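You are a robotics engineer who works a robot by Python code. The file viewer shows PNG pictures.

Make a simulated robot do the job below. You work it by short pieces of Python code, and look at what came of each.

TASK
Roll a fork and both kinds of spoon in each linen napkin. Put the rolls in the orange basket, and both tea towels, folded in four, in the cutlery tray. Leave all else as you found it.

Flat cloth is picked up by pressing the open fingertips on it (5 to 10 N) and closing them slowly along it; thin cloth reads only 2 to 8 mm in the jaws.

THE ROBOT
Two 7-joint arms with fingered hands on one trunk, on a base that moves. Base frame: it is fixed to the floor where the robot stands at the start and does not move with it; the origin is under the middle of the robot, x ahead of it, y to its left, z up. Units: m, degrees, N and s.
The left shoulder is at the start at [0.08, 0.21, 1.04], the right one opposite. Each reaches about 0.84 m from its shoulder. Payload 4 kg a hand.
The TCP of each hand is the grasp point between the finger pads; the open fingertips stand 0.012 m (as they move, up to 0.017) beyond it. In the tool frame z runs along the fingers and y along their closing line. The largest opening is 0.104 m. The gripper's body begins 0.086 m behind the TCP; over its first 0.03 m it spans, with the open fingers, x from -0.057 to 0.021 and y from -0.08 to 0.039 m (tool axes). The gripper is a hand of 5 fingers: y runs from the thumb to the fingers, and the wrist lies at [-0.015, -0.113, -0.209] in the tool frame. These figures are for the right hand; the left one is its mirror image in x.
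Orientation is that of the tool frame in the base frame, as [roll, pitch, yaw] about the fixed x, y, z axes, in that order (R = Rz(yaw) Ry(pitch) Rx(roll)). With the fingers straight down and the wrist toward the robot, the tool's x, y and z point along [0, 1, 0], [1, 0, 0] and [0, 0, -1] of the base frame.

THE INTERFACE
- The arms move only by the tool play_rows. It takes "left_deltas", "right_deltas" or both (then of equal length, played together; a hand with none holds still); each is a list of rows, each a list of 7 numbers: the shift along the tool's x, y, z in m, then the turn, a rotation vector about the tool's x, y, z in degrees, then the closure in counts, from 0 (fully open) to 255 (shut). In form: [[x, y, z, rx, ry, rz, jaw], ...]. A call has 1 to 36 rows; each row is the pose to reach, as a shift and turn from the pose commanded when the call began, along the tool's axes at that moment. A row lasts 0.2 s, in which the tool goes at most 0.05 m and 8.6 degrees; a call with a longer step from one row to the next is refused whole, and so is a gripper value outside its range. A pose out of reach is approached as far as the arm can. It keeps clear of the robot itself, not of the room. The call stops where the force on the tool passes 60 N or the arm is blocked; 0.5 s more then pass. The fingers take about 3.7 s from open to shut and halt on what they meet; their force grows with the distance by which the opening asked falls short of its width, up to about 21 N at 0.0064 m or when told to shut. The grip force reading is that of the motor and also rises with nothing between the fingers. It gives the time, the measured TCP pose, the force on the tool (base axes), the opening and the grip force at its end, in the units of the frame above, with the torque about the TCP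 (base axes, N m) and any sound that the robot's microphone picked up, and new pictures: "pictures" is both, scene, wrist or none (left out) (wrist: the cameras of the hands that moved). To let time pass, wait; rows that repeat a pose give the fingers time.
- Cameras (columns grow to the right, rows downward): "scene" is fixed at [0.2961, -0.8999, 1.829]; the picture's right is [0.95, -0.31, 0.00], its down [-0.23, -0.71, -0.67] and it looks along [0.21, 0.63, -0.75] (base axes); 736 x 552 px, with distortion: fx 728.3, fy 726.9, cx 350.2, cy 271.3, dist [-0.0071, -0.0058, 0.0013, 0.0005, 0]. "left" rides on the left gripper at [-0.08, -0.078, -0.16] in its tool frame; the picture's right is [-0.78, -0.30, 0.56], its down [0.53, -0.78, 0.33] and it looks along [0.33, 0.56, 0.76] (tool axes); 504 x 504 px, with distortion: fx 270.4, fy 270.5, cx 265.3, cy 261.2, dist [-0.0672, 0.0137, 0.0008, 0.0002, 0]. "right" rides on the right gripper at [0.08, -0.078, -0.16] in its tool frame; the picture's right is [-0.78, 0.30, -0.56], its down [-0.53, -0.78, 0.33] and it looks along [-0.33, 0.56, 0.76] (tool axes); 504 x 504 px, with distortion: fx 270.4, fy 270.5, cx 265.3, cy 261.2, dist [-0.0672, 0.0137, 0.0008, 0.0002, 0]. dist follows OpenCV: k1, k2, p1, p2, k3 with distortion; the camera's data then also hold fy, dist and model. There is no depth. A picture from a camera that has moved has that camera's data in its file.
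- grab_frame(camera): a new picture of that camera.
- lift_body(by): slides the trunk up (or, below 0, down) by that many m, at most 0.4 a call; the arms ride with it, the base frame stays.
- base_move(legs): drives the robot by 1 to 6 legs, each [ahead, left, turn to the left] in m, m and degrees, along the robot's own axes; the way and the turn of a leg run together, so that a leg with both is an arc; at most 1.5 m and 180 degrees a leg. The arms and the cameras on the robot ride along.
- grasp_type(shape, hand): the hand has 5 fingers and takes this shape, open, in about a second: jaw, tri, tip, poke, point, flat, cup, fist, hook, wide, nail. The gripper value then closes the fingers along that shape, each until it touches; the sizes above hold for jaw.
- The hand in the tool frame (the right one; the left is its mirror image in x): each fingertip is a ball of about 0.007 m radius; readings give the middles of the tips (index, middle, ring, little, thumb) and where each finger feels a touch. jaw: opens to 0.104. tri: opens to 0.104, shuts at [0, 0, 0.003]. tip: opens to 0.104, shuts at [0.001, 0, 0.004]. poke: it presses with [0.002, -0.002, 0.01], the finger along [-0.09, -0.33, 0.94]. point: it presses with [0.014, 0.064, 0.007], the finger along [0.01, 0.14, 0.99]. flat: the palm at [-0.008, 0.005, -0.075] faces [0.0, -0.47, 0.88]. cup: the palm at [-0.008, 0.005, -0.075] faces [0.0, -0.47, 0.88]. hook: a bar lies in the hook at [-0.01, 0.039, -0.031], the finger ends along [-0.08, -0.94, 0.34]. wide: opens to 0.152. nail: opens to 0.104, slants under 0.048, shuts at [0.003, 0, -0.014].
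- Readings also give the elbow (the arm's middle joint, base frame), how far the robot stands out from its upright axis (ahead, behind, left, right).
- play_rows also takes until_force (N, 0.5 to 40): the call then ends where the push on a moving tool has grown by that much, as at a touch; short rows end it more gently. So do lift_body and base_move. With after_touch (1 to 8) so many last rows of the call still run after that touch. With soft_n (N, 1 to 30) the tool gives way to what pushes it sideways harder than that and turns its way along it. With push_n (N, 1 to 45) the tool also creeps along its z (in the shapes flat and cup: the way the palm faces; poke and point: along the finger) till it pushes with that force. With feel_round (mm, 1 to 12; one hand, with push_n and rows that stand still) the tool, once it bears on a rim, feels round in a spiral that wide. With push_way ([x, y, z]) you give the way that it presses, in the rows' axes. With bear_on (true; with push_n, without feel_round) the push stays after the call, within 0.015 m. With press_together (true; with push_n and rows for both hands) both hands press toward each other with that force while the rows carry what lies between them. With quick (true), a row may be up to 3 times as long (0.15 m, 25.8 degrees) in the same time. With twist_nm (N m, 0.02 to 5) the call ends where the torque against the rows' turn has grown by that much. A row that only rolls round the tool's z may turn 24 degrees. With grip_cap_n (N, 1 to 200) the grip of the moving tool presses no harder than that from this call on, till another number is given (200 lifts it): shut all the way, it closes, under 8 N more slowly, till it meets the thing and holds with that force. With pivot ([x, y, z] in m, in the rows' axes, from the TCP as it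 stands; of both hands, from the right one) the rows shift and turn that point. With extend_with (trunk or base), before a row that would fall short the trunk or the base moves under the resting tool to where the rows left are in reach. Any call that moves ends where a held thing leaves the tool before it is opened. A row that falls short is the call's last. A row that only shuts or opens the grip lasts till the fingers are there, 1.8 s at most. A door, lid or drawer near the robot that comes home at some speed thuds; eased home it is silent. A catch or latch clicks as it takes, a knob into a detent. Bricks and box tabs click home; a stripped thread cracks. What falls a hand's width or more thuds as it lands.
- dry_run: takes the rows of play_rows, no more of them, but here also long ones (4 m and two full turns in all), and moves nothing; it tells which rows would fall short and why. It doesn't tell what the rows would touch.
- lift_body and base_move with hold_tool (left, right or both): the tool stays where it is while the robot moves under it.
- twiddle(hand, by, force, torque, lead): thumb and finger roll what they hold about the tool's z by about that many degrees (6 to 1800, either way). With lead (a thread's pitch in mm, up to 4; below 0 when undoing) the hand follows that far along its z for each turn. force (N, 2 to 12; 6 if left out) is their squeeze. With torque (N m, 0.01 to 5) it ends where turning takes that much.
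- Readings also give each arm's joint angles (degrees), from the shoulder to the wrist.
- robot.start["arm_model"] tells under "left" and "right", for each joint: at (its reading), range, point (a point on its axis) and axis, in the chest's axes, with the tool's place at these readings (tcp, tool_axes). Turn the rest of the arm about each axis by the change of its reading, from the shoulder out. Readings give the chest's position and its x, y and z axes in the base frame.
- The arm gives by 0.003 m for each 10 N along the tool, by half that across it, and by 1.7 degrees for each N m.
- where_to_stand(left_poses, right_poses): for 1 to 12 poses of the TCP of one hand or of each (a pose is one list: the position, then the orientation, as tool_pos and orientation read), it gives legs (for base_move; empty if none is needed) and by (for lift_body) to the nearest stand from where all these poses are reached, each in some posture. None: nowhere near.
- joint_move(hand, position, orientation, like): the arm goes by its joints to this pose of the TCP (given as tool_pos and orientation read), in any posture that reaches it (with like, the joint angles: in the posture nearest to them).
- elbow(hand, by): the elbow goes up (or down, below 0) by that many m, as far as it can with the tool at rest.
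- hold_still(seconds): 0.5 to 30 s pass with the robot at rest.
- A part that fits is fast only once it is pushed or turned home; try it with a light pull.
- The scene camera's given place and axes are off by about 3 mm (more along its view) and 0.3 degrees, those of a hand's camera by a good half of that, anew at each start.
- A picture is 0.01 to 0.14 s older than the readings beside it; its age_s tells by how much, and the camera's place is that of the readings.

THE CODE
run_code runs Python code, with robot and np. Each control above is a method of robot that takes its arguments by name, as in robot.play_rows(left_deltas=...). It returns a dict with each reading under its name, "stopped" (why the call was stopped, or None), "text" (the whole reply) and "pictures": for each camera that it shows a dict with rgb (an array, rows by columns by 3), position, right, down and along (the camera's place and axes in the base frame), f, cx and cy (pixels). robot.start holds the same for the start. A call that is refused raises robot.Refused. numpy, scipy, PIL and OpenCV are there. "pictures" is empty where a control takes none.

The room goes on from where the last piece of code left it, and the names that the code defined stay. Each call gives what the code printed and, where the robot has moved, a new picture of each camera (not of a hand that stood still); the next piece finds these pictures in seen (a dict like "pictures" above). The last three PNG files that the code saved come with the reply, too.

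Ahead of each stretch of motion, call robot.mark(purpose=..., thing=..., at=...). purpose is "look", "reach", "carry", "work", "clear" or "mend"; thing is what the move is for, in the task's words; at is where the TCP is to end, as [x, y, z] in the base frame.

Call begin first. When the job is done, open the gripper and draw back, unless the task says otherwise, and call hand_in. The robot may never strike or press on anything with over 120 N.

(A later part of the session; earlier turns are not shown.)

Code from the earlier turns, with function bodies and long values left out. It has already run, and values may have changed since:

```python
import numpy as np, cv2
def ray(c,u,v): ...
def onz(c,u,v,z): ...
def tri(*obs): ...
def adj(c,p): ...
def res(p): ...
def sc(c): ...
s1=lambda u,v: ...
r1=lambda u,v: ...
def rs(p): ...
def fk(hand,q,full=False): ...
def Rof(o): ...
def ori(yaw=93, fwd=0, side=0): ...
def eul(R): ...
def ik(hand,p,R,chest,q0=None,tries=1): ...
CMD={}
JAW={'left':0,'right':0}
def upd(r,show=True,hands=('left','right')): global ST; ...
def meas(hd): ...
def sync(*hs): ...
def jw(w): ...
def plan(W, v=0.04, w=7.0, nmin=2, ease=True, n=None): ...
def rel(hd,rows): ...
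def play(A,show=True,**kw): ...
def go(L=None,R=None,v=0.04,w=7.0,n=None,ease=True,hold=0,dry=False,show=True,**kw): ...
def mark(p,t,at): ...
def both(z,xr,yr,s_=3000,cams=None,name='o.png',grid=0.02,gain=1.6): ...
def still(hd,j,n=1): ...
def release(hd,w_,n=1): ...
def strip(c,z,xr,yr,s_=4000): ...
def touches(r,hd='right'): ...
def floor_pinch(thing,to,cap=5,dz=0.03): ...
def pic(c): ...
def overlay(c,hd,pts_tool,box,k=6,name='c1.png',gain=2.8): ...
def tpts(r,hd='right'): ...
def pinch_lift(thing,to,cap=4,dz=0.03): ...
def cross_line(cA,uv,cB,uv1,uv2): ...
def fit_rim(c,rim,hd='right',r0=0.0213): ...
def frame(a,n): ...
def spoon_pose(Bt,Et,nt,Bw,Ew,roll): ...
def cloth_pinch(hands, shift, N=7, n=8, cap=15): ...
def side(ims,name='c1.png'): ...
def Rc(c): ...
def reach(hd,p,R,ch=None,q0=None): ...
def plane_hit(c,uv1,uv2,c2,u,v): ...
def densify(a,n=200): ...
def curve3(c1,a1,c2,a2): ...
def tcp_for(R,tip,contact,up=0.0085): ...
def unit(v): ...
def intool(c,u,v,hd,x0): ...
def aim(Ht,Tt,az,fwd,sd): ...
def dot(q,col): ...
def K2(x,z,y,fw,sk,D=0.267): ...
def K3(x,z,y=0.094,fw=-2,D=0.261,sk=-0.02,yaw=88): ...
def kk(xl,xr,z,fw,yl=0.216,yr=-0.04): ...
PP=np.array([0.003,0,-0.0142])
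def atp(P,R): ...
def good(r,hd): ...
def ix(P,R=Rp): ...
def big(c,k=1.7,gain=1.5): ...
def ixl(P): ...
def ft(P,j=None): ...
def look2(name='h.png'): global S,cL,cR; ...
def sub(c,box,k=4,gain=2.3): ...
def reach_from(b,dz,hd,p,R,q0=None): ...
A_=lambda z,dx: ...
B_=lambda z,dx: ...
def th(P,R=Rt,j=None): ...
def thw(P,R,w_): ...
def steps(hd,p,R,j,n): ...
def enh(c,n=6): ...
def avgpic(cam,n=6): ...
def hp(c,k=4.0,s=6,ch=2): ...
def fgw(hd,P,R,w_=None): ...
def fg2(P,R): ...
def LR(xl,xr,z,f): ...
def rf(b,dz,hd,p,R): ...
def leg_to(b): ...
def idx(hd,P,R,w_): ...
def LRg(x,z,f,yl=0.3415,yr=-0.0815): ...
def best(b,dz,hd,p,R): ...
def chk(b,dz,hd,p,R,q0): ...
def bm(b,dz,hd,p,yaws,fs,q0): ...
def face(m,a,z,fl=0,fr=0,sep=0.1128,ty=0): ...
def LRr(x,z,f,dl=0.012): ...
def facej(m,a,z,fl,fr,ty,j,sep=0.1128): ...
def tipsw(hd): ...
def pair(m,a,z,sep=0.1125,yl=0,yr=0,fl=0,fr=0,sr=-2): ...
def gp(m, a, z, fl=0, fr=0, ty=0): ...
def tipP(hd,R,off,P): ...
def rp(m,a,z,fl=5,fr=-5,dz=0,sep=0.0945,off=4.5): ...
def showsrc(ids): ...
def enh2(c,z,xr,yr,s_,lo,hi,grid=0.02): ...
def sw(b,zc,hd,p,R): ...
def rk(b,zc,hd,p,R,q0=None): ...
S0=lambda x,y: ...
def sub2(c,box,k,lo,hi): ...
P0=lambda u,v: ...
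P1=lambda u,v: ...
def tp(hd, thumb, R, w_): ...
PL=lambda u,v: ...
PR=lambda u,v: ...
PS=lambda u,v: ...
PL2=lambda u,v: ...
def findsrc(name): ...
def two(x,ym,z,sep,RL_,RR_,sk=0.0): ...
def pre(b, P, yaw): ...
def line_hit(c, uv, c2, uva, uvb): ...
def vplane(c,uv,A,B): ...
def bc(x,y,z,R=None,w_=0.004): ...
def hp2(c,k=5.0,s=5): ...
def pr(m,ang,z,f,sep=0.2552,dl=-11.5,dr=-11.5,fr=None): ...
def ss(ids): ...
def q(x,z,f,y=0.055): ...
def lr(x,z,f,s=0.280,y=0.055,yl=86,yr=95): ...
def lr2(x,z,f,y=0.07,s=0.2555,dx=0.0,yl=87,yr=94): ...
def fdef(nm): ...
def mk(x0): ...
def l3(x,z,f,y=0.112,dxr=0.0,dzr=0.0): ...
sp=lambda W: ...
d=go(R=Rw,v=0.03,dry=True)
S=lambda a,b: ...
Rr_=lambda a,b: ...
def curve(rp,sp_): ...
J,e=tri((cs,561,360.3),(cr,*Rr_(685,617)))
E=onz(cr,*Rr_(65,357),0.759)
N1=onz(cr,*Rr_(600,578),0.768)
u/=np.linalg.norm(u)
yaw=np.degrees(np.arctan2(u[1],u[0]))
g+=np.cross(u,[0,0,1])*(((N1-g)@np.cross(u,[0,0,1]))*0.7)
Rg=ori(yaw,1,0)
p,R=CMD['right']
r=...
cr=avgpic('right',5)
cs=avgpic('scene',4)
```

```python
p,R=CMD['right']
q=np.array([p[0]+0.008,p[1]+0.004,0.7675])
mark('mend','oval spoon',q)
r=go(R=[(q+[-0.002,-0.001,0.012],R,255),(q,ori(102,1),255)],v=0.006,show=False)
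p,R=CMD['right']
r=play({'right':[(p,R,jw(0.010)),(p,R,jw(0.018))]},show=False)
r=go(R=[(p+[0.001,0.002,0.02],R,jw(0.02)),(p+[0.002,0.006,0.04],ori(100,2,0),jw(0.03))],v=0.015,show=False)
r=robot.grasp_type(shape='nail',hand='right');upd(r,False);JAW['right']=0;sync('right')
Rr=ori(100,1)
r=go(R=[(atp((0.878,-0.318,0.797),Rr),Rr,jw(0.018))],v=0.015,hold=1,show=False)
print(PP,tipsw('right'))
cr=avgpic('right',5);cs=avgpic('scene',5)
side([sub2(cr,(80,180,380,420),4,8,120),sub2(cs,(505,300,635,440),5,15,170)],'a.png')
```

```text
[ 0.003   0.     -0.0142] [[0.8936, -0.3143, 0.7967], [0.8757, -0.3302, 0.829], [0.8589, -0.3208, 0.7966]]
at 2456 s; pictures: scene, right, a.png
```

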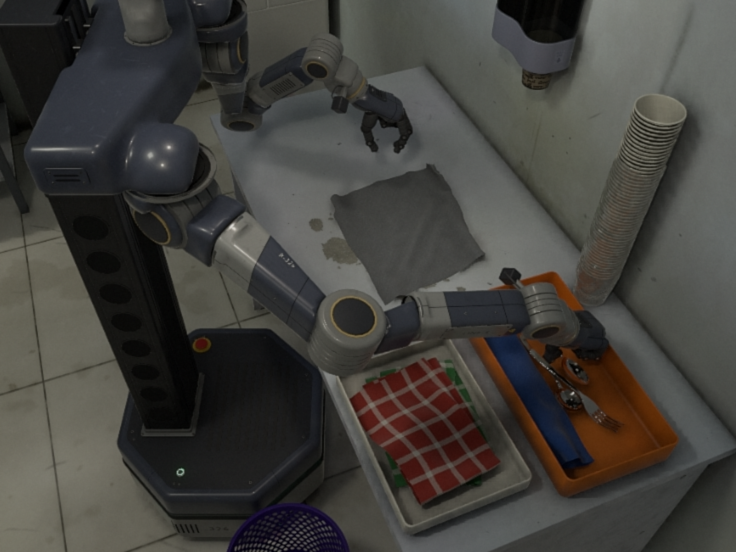

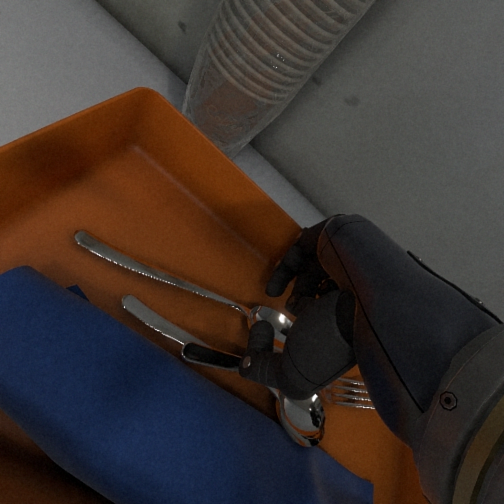

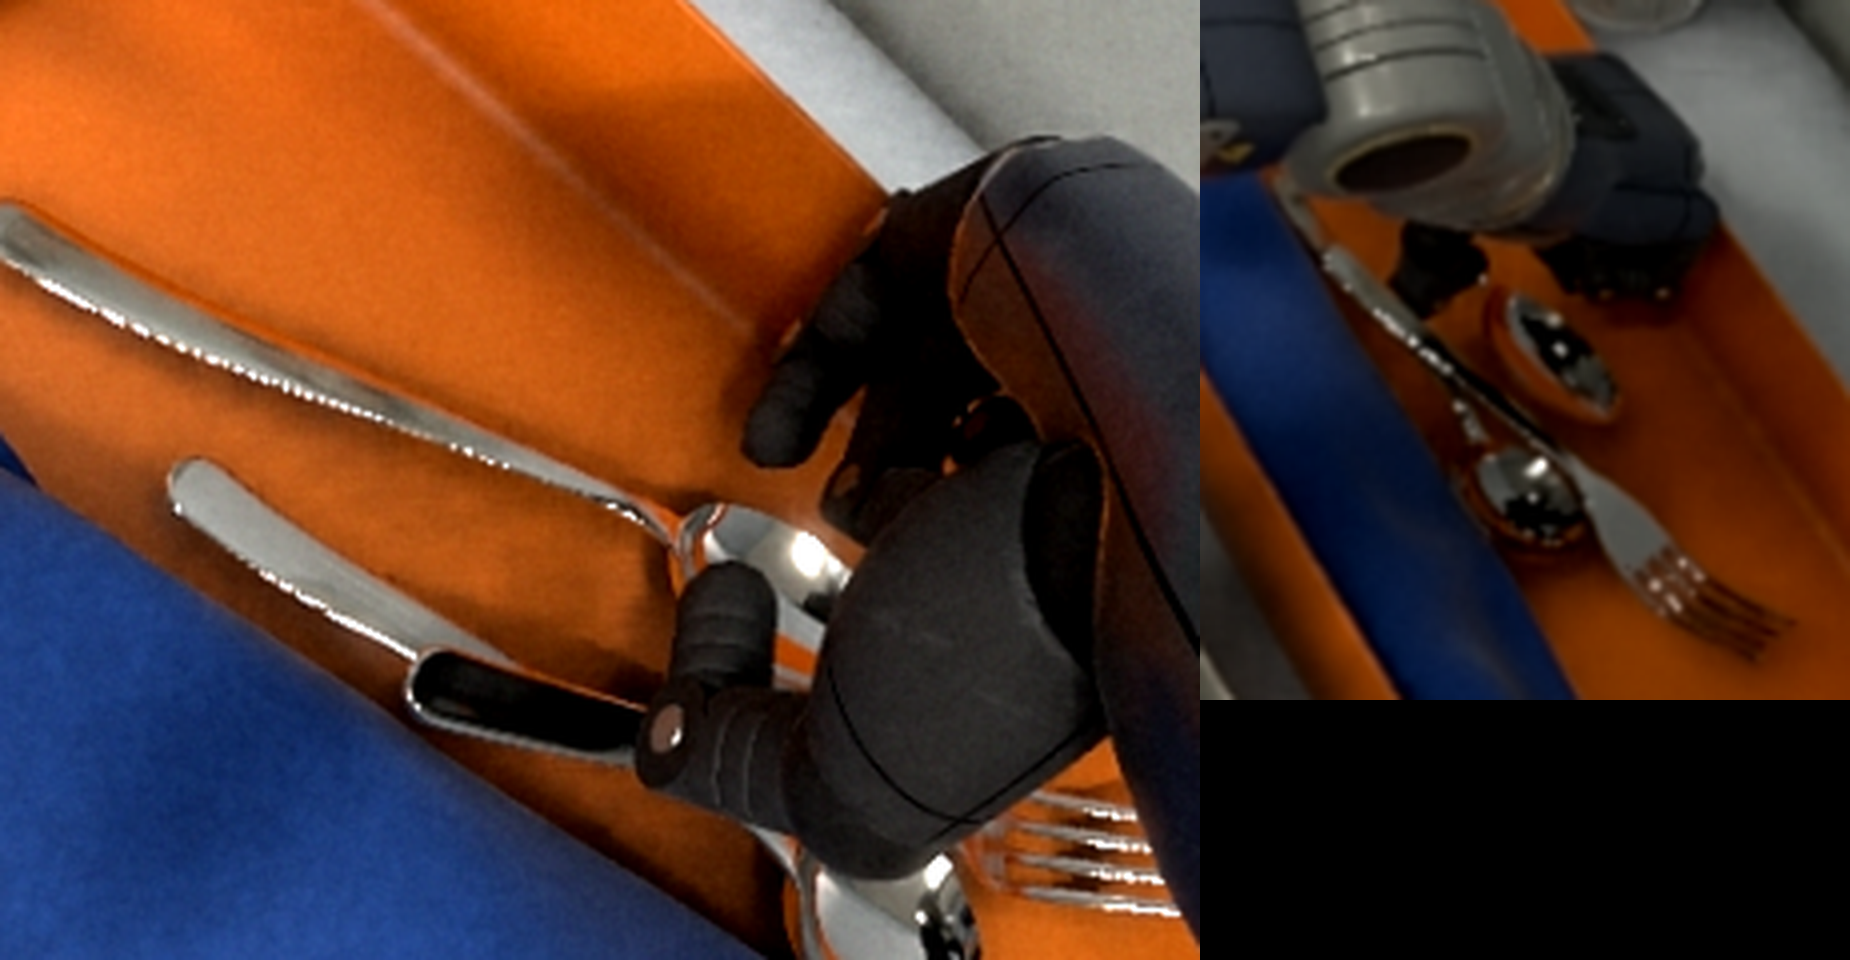

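```python
sync('right')
J,e=tri((cs,564.4,357.8),(cr,*Rr_(682,537)));E=onz(cr,*Rr_(15,235),0.759);N1=onz(cr,*Rr_(600,495),0.769);print(J,e,E,N1)
J=onz(cr,*Rr_(682,537),0.7705);print(J)
u=(E-J)*[1,1,0];u/=np.linalg.norm(u);yaw=np.degrees(np.arctan2(u[1],u[0]));print(yaw)
g=J+u*0.0125;g[2]=0.766;print(g)
Rg=ori(yaw,0,3)
mark('mend','oval spoon',g)
p,R=CMD['right']
r=go(R=[(p+[0,0,0.022],R,jw(0.02))],v=0.015,show=False)
r=robot.grasp_type(shape='tri',hand='right');upd(r,False);JAW['right']=0;sync('right')
r=go(R=[(g+[0,0,0.036],Rg,jw(0.016))],v=0.01,hold=4,show=False)
r=go(R=[(g+[0,0,0.015],Rg,jw(0.016)),(g,Rg,jw(0.016))],v=0.008,until_force=7,show=False);print(r['stopped'],tipsw('right'))
p,R=CMD['right']
r=play({'right':[(p,R,j) for j in (232,245,255,255,255)]},grip_cap_n=6,show=False)
print(r['right_fingertips'],touches(r))
mark('carry','oval spoon',[0.717,0.08,0.769])
r=play({'right':[(p+[0,0,0.004*i],R,255) for i in range(1,9)]},show=False)
print(r['stopped'],r['right_fingertips'],touches(r))
cr=avgpic('right',5);cs=avgpic('scene',4)
side([sub2(cr,(80,140,380,420),4,8,120),sub2(cs,(505,300,635,440),5,15,170)],'a.png')
```

```text
[ 0.8778 -0.3195  0.7719] [0.0004, 0.0004] [ 0.84823645 -0.20220771  0.759     ] [ 0.87463027 -0.30258268  0.769     ]
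[ 0.87808903 -0.31997881  0.7705    ]
104.22373165100124
[ 0.87501767 -0.30786201  0.766     ]
stopped in row 7 (right hand): the force on the tool changed by as much as was asked; the commanded pose now lies on the row's line, as far along as the tool got [[0.8876, -0.2959, 0.7667], [0.8926, -0.3121, 0.7661], [0.8602, -0.3113, 0.7668]]
[[0.0084, 0.0111, 0.0039], [-0.009, 0.0109, 0.0032], [-0.025, -0.006, -0.0612], [-0.0352, -0.0071, -0.0674], [0.0012, -0.0088, 0.0027]] 0
stopped in row 4 (right hand): the held thing left the tool; the commanded pose is now the measured one [[0.009, 0.0095, 0.0037], [-0.0099, 0.0094, 0.0027], [-0.0247, -0.0064, -0.0588], [-0.0371, -0.0086, -0.0645], [-0.0006, -0.0075, 0.002]] 0
at 2467 s; pictures: scene, right, a.png
```

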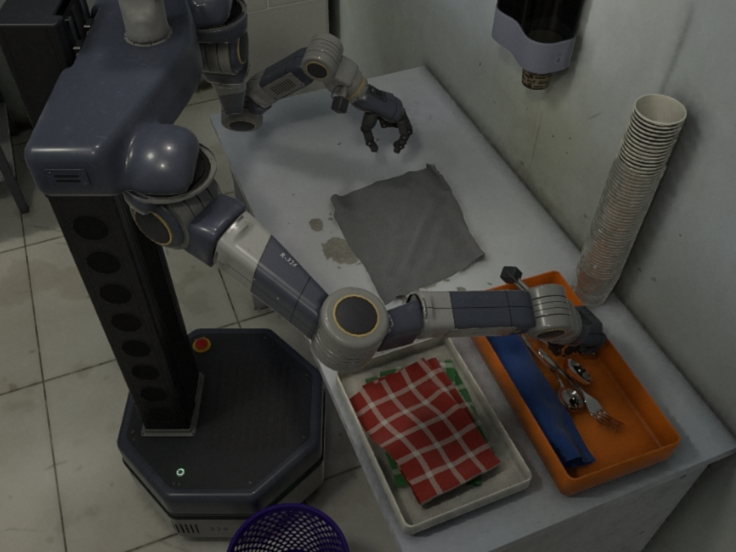

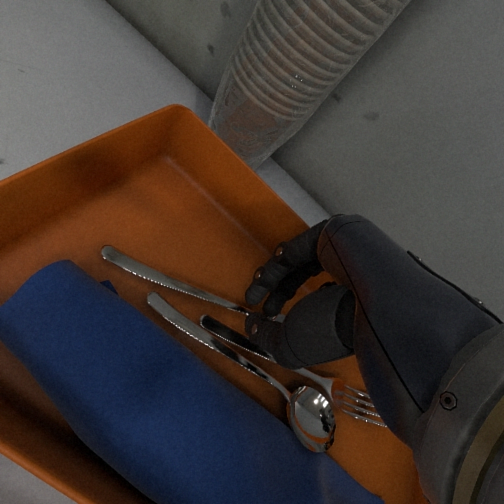

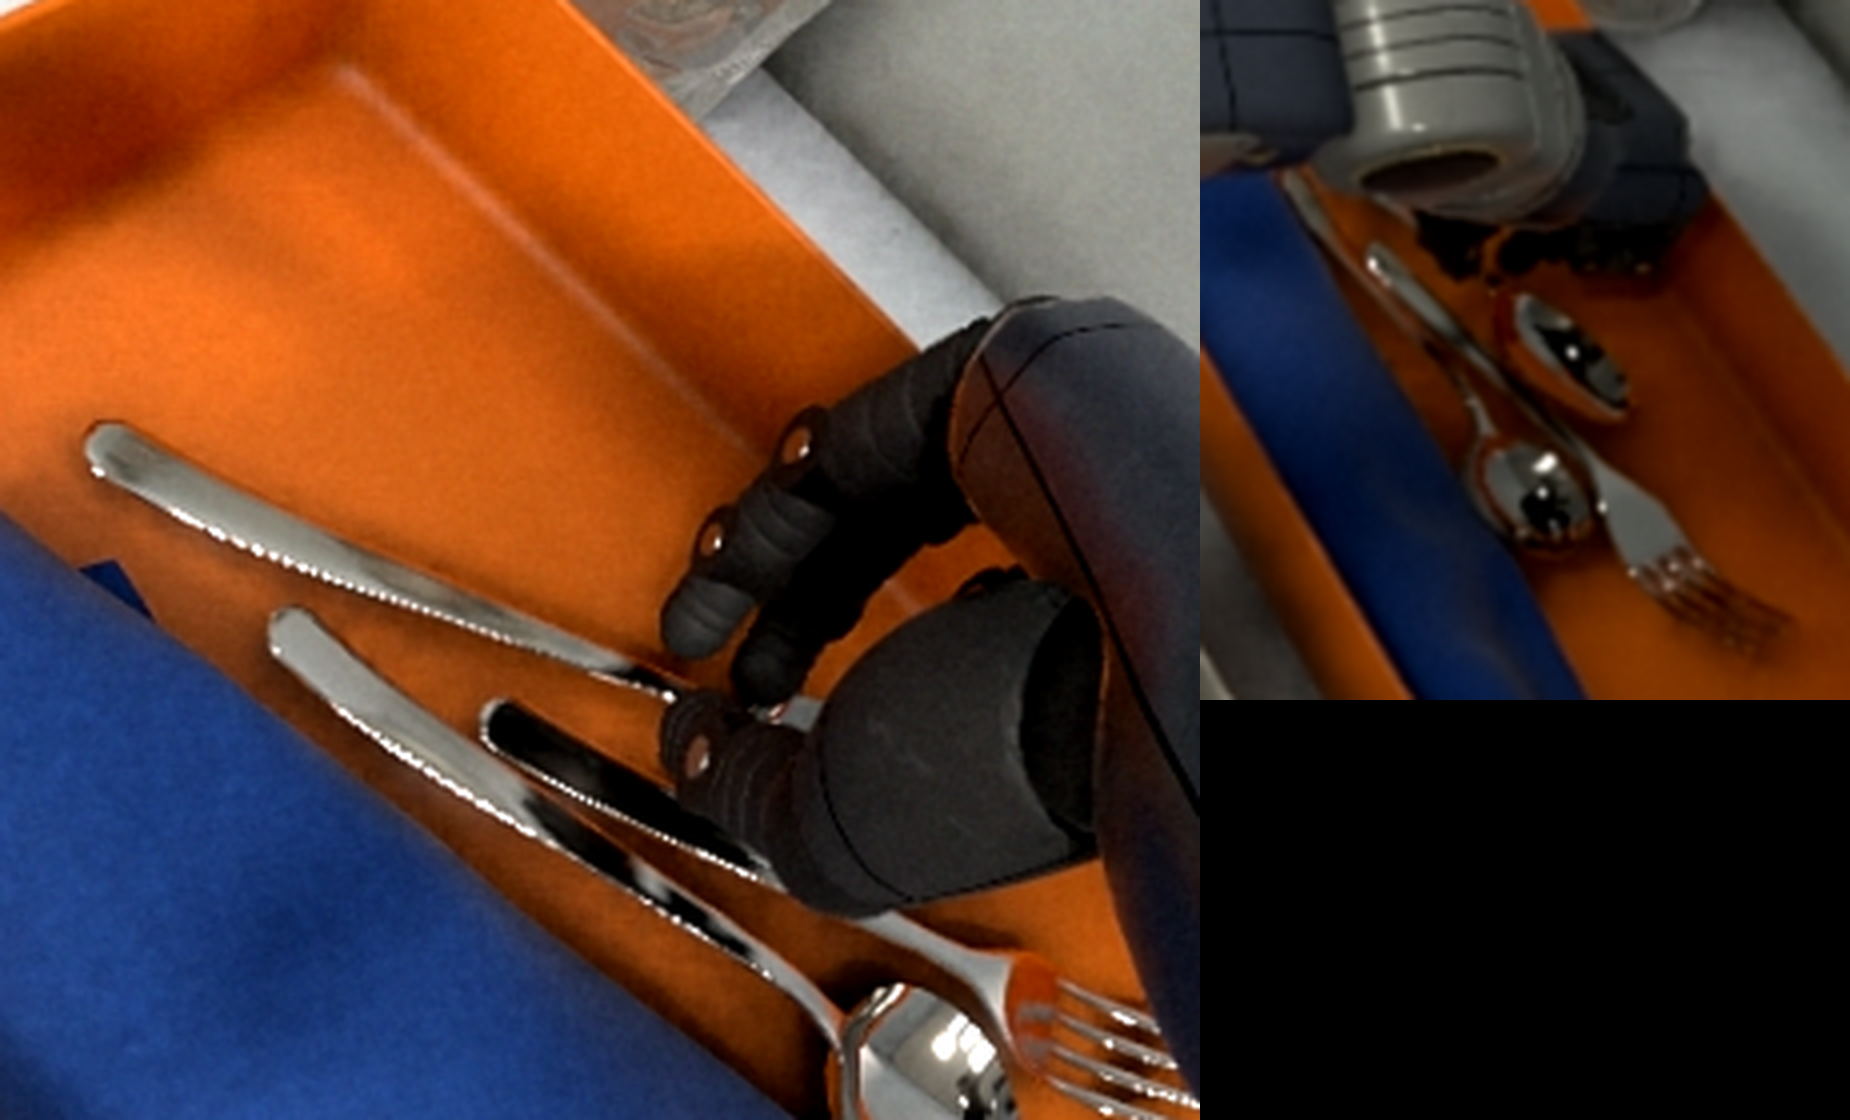

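```python
sync('right');print(CMD['right'][0],tipsw('right'))
Rq=lambda a,b:(80+a/4,140+b/4);Sq=lambda a,b:(505+(a-1200)/5,300+b/5)
print('fork end',tri((cs,*Sq(1378,255)),(cr,*Rq(500,722))),'junction',tri((cs,*Sq(1600,475)),(cr,*Rq(985,965))))
print('round end',tri((cs,*Sq(1295,185)),(cr,*Rq(290,630))),'junction',tri((cs,*Sq(1487,440)),(cr,*Rq(840,1030))))
print('oval',onz(cr,*Rq(105,448),0.759),onz(cr,*Rq(660,682),0.769),onz(cs,*Sq(1503,292),0.7715))
print('rim corners',[onz(cs,*uv,0.808).round(3) for uv in [(461,300),(555,272),(680,441),(566,487)]])
side([enh2(cr,0.763,(0.80,0.94),(-0.49,-0.19),4500,8,120)],'a.png')
side([enh2(cs,0.763,(0.80,0.94),(-0.49,-0.19),4500,15,160)],'b.png')
```

```text
[ 0.8752 -0.308   0.7845] [[0.8821, -0.2968, 0.7812], [0.8867, -0.3151, 0.7812], [0.868, -0.3103, 0.7825]]
fork end (array([ 0.8526, -0.2854,  0.7581]), [0.0001, 0.0001]) junction (array([ 0.8776, -0.3951,  0.767 ]), [0.0011, 0.0011])
round end (array([ 0.8402, -0.2469,  0.7558]), [0.0002, 0.0002]) junction (array([ 0.8476, -0.3709,  0.7667]), [0.0005, 0.0005])
oval [ 0.84117673 -0.20393288  0.759     ] [ 0.87508128 -0.30266769  0.769     ] [ 0.87987609 -0.32096392  0.7715    ]
rim corners [array([ 0.744, -0.168,  0.808]), array([ 0.938, -0.161,  0.808]), array([ 0.951, -0.534,  0.808]), array([ 0.746, -0.546,  0.808])]
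at 2467 s; pictures: a.png, b.png
```

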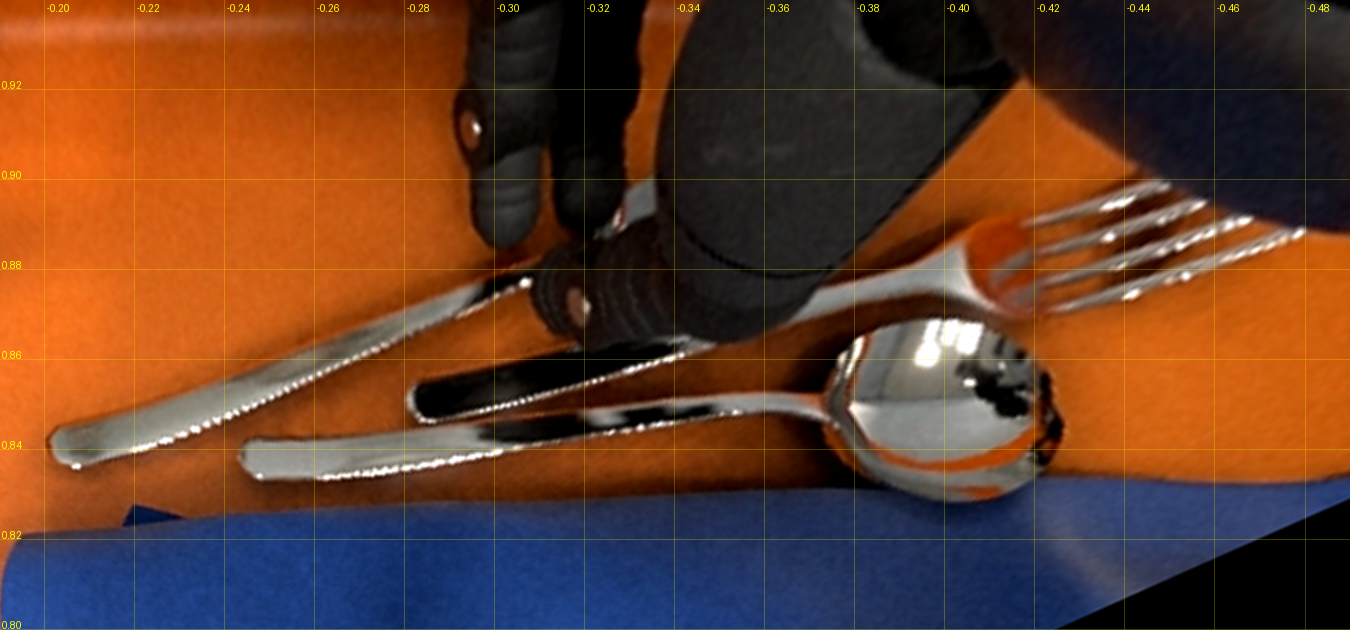

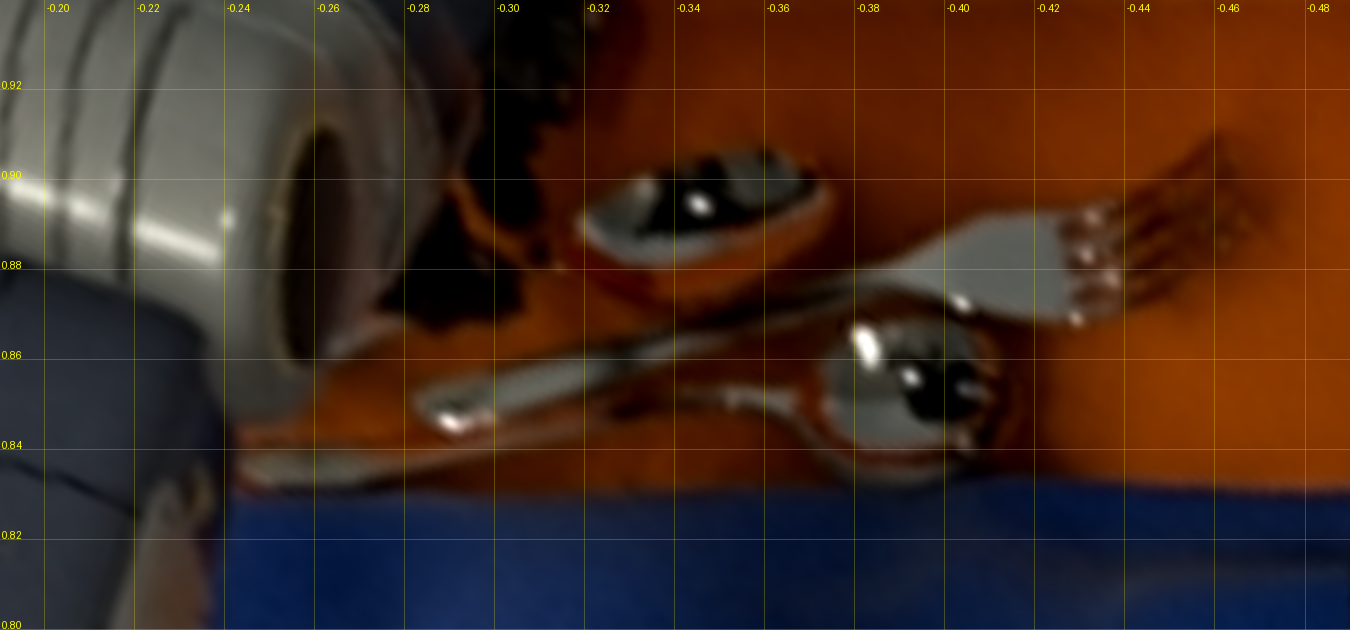

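```python
Rg=ori(107,3,3);c_=np.array([np.cos(np.radians(17)),np.sin(np.radians(17)),0])
g0=np.array([0.8768,-0.3087,0.7708]);j=jw(0.012)
mark('mend','oval spoon',g0+0.007*c_+[0,0,-0.005])
p,R=CMD['right']
r=play({'right':[(p,R,j),(g0+[0,0,0.010],Rg,j),(g0+[0,0,0.005],Rg,j),(g0,Rg,j),(g0,Rg,j),(g0+0.005*c_,Rg,j),(g0+0.010*c_,Rg,j),(g0+0.010*c_,Rg,j),(g0+0.0072*c_,Rg,j),(g0+0.0072*c_+[0,0,-0.0028],Rg,j),(g0+0.0072*c_+[0,0,-0.0052],Rg,j)]},show=False,grip_cap_n=8)
print(r['stopped'],r['right_contact_force'],tipsw('right'))
p,R=CMD['right']
r=play({'right':[(p,R,j) for j in (240,255,255,255,255)]},grip_cap_n=8,show=False)
print(r['right_fingertips'],touches(r))
mark('carry','oval spoon',[0.717,0.08,0.769])
r=play({'right':[(p+[-0.0004*i,0,0.004*i],R,255) for i in range(1,9)]},show=False)
print(r['stopped'],r['right_fingertips'],touches(r))
cr=avgpic('right',5);cs=avgpic('scene',4)
side([sub2(cr,(80,140,380,420),4,8,120),sub2(cs,(505,300,635,440),5,15,170)],'a.png')
```

```text
None [-1.1, 0.6, -0.1] [[0.8932, -0.2942, 0.7642], [0.899, -0.3115, 0.7629], [0.8701, -0.3114, 0.7635]]
[[0.0079, 0.0073, 0.0033], [-0.0092, 0.0045, 0.0026], [-0.0245, -0.007, -0.058], [-0.0358, -0.0079, -0.0638], [0.0011, -0.0028, 0.0016]] 0
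None [[0.0084, 0.0068, 0.0046], [-0.0092, 0.0045, 0.0026], [-0.0253, -0.006, -0.0621], [-0.036, -0.007, -0.0681], [0.0011, -0.0036, 0.0017]] 0
at 2474 s; pictures: scene, right, a.png
```

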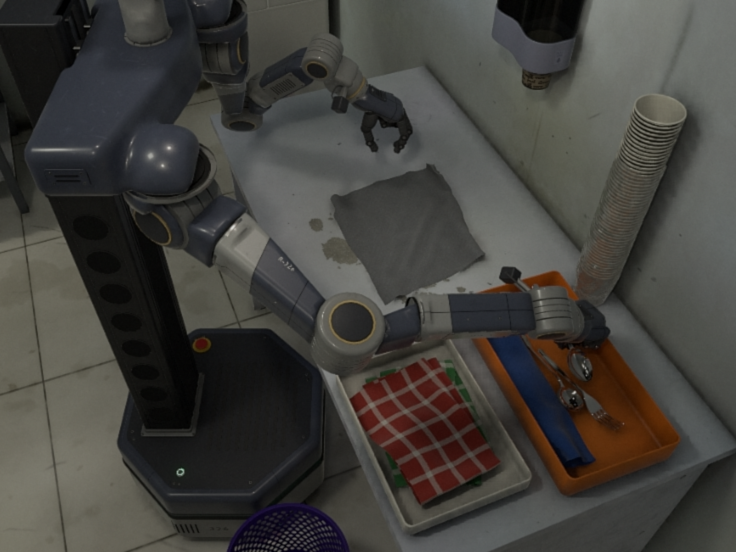

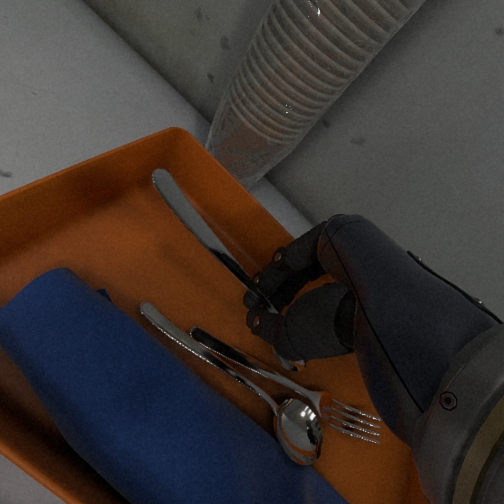

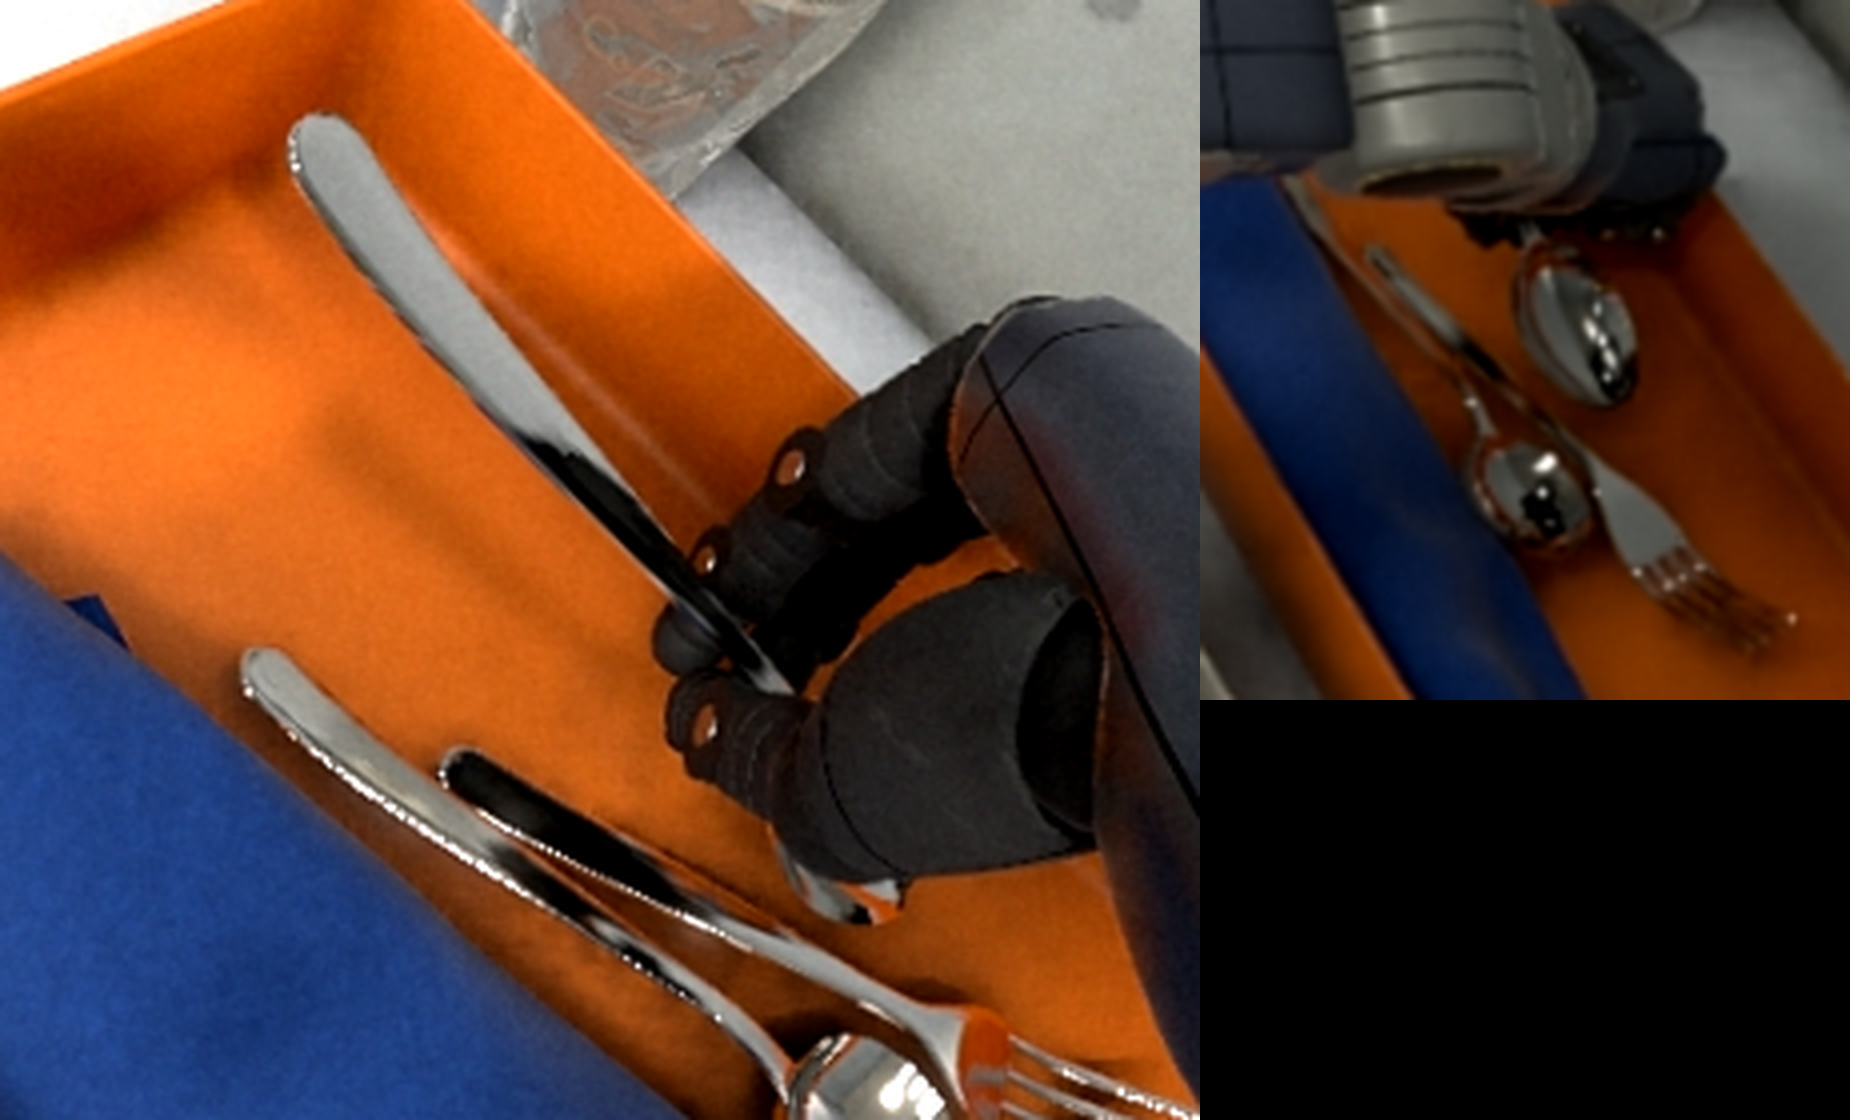

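```python
def hang(c,uv,L):
    p,R=CMD['right'];o,d=ray(c,*uv);q=p+R.apply([0,0,-0.005]);ts=np.linspace(0.05,0.4,700);P=o+ts[:,None]*d
    e=np.abs(np.linalg.norm(P-q,axis=1)-L);i=[k for k in range(1,699) if e[k]<e[k-1] and e[k]<=e[k+1]];return [(P[k]-q).round(3) for k in i]
print(hang(cr,(160,175),0.108))
p,R=CMD['right']
r=play({'right':[(p+[-0.0008*i,0,0.003*i],R,255) for i in range(1,8)]},show=False)
print(r['stopped'])
cr=avgpic('right',5);cs=avgpic('scene',4)
side([sub2(cr,(80,140,380,420),4,8,120),sub2(cs,(505,300,635,440),5,15,170)],'a.png')
```

```text
[array([-0.013,  0.1  ,  0.039])]
None
at 2475 s; pictures: scene, right, a.png
```

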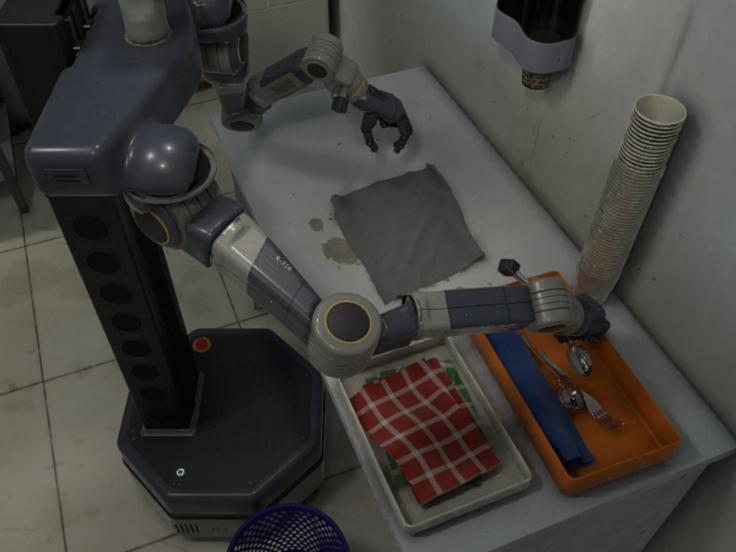

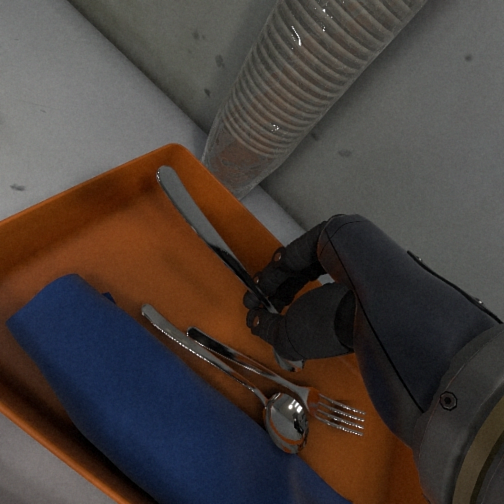

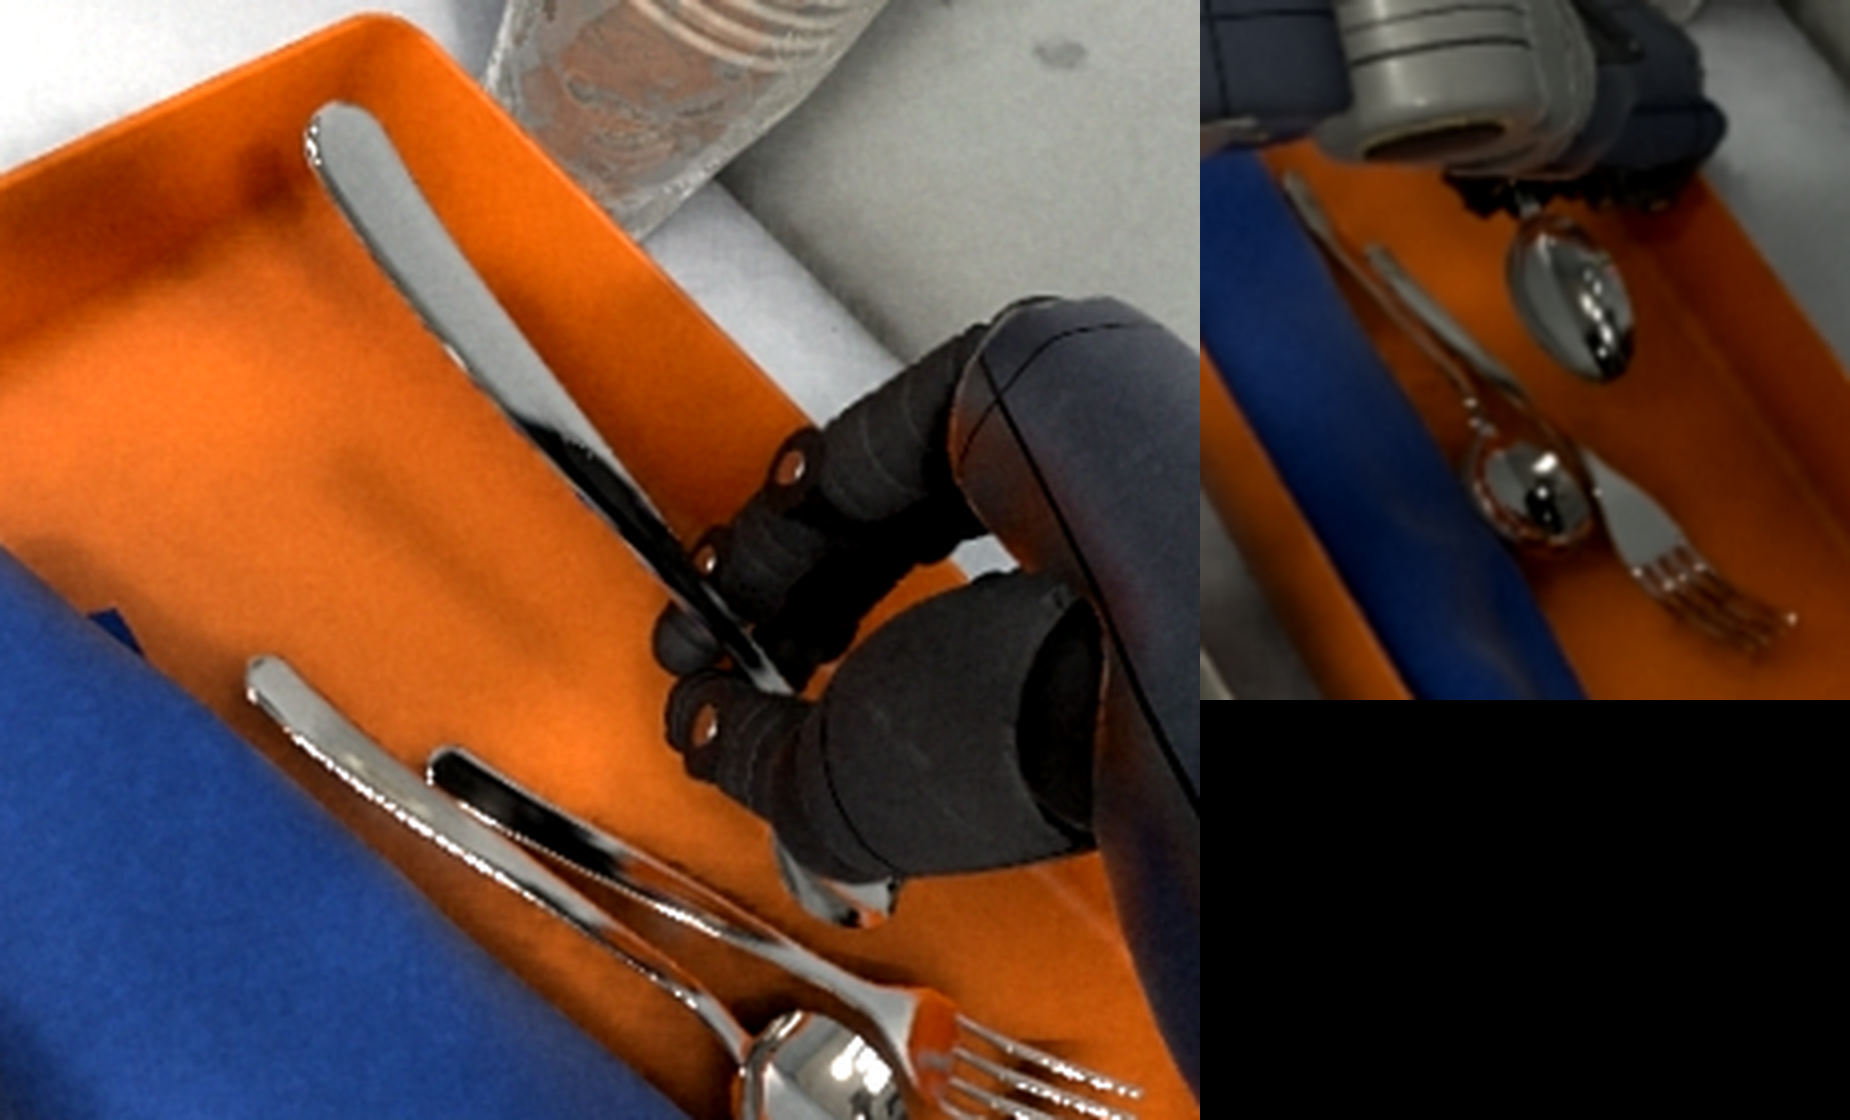

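```python
p,R=CMD['right']
R2=ori(106,3,3)
g=np.array([0.7165,0.074,0.7655])
mark('carry','oval spoon',g)
Rw=[((0.868,-0.30,0.86),R,255),((0.83,-0.24,0.876),R,255),((0.76,-0.10,0.872),R2,255),((0.722,0.03,0.84),R2,255),(g+[0.0015,-0.015,0.042],R2,255)]
Lw=[((0.70,0.30,0.875),ori(80,3),jw(0.04)),((0.68,0.345,0.86),ori(84,2),jw(0.045))]
d=go(R=Rw,L=Lw,v=0.03,dry=True)
if 'every row is in reach' in d['text']:
    r=go(R=Rw,L=Lw,v=0.011,show=False);print(r['stopped'])
    c1=avgpic('right',2)
    if not r['stopped']:
        r=go(R=[(g+[0.001,-0.008,0.02],R2,255),(g,R2,255)],v=0.005,show=False);print(r['stopped'])
        mark('clear','oval spoon',[0.74,0.03,0.85])
        r=play({'right':[(g,R2,jw(0.008)),(g,R2,jw(0.016)),(g,R2,jw(0.016))]},show=False)
        r=go(R=[(g+[0,0.002,0.028],R2,jw(0.018)),((0.722,0.04,0.84),ori(103,2),jw(0.02))],v=0.015,show=False)
    cr=avgpic('right',5);cl=avgpic('left',4)
    side([big(c1,1.2,1.6),enh2(cr,0.76,(0.60,0.82),(-0.1,0.26),3000,15,150)],'a.png')
```

```text
Traceback (most recent call last):
  File "code864", line 7, in <module>
    d=go(R=Rw,L=Lw,v=0.03,dry=True)
  File "code9", line 62, in go
    A=plan(W,v,w,n=n,ease=ease)
  File "code9", line 37, in plan
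    pp=PchipInterpolator(c,P)(t) if m>2 else P[0]+np.outer(t/c[-1],P[1]-P[0])
       ~~~~~~~~~~~~~~~~~^^^^^
ValueError: The length of `y` along `axis`=0 doesn't match the length of `x`
at 2475 s; pictures: none, as the robot has not moved
```

```python
_go=go
def go(L=None,R=None,**kw):
    if L and R and len(L)!=len(R):
        n=max(len(L),len(R));L=list(L)+[L[-1]]*(n-len(L));R=list(R)+[R[-1]]*(n-len(R))
    return _go(L=L,R=R,**kw)
Lw=[((0.728,0.235,0.875),ori(76,3),jw(0.035)),((0.71,0.28,0.875),ori(79,3),jw(0.04)),((0.69,0.33,0.868),ori(82,3),jw(0.045)),((0.68,0.345,0.86),ori(84,2),jw(0.045))]
d=go(R=Rw,L=Lw,v=0.03,dry=True)
if 'every row is in reach' in d['text']:
    r=go(R=Rw,L=Lw,v=0.012,show=False);print(r['stopped'])
    c1=avgpic('right',2)
    if not r['stopped']:
        r=go(R=[(g+[0.001,-0.008,0.02],R2,255),(g,R2,255)],v=0.005,show=False);print(r['stopped'])
        mark('clear','oval spoon',[0.722,0.04,0.84])
        r=play({'right':[(g,R2,jw(0.008)),(g,R2,jw(0.016)),(g,R2,jw(0.016))]},show=False)
        r=go(R=[(g+[0,0.002,0.028],R2,jw(0.018)),((0.722,0.04,0.84),ori(103,2),jw(0.02))],v=0.015,show=False)
    cr=avgpic('right',5);cl=avgpic('left',4)
    side([big(c1,1.2,1.6),enh2(cr,0.76,(0.60,0.82),(-0.1,0.26),3000,15,150)],'a.png')
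```

```text
18 rows; every row is in reach
left fingertips at the last pose, as now bent (base frame): [[0.7, 0.334, 0.857], [0.703, 0.352, 0.857], [0.673, 0.371, 0.915], [0.673, 0.383, 0.922], [0.657, 0.348, 0.856]]
right fingertips at the last pose, as now bent (base frame): [[0.723, 0.069, 0.804], [0.726, 0.052, 0.804], [0.718, 0.03, 0.867], [0.719, 0.019, 0.873], [0.714, 0.059, 0.805]]
stopped in row 29 (right hand): the held thing left the tool; the commanded pose is now the measured one
at 2481 s; pictures: scene, right, left, a.png
```

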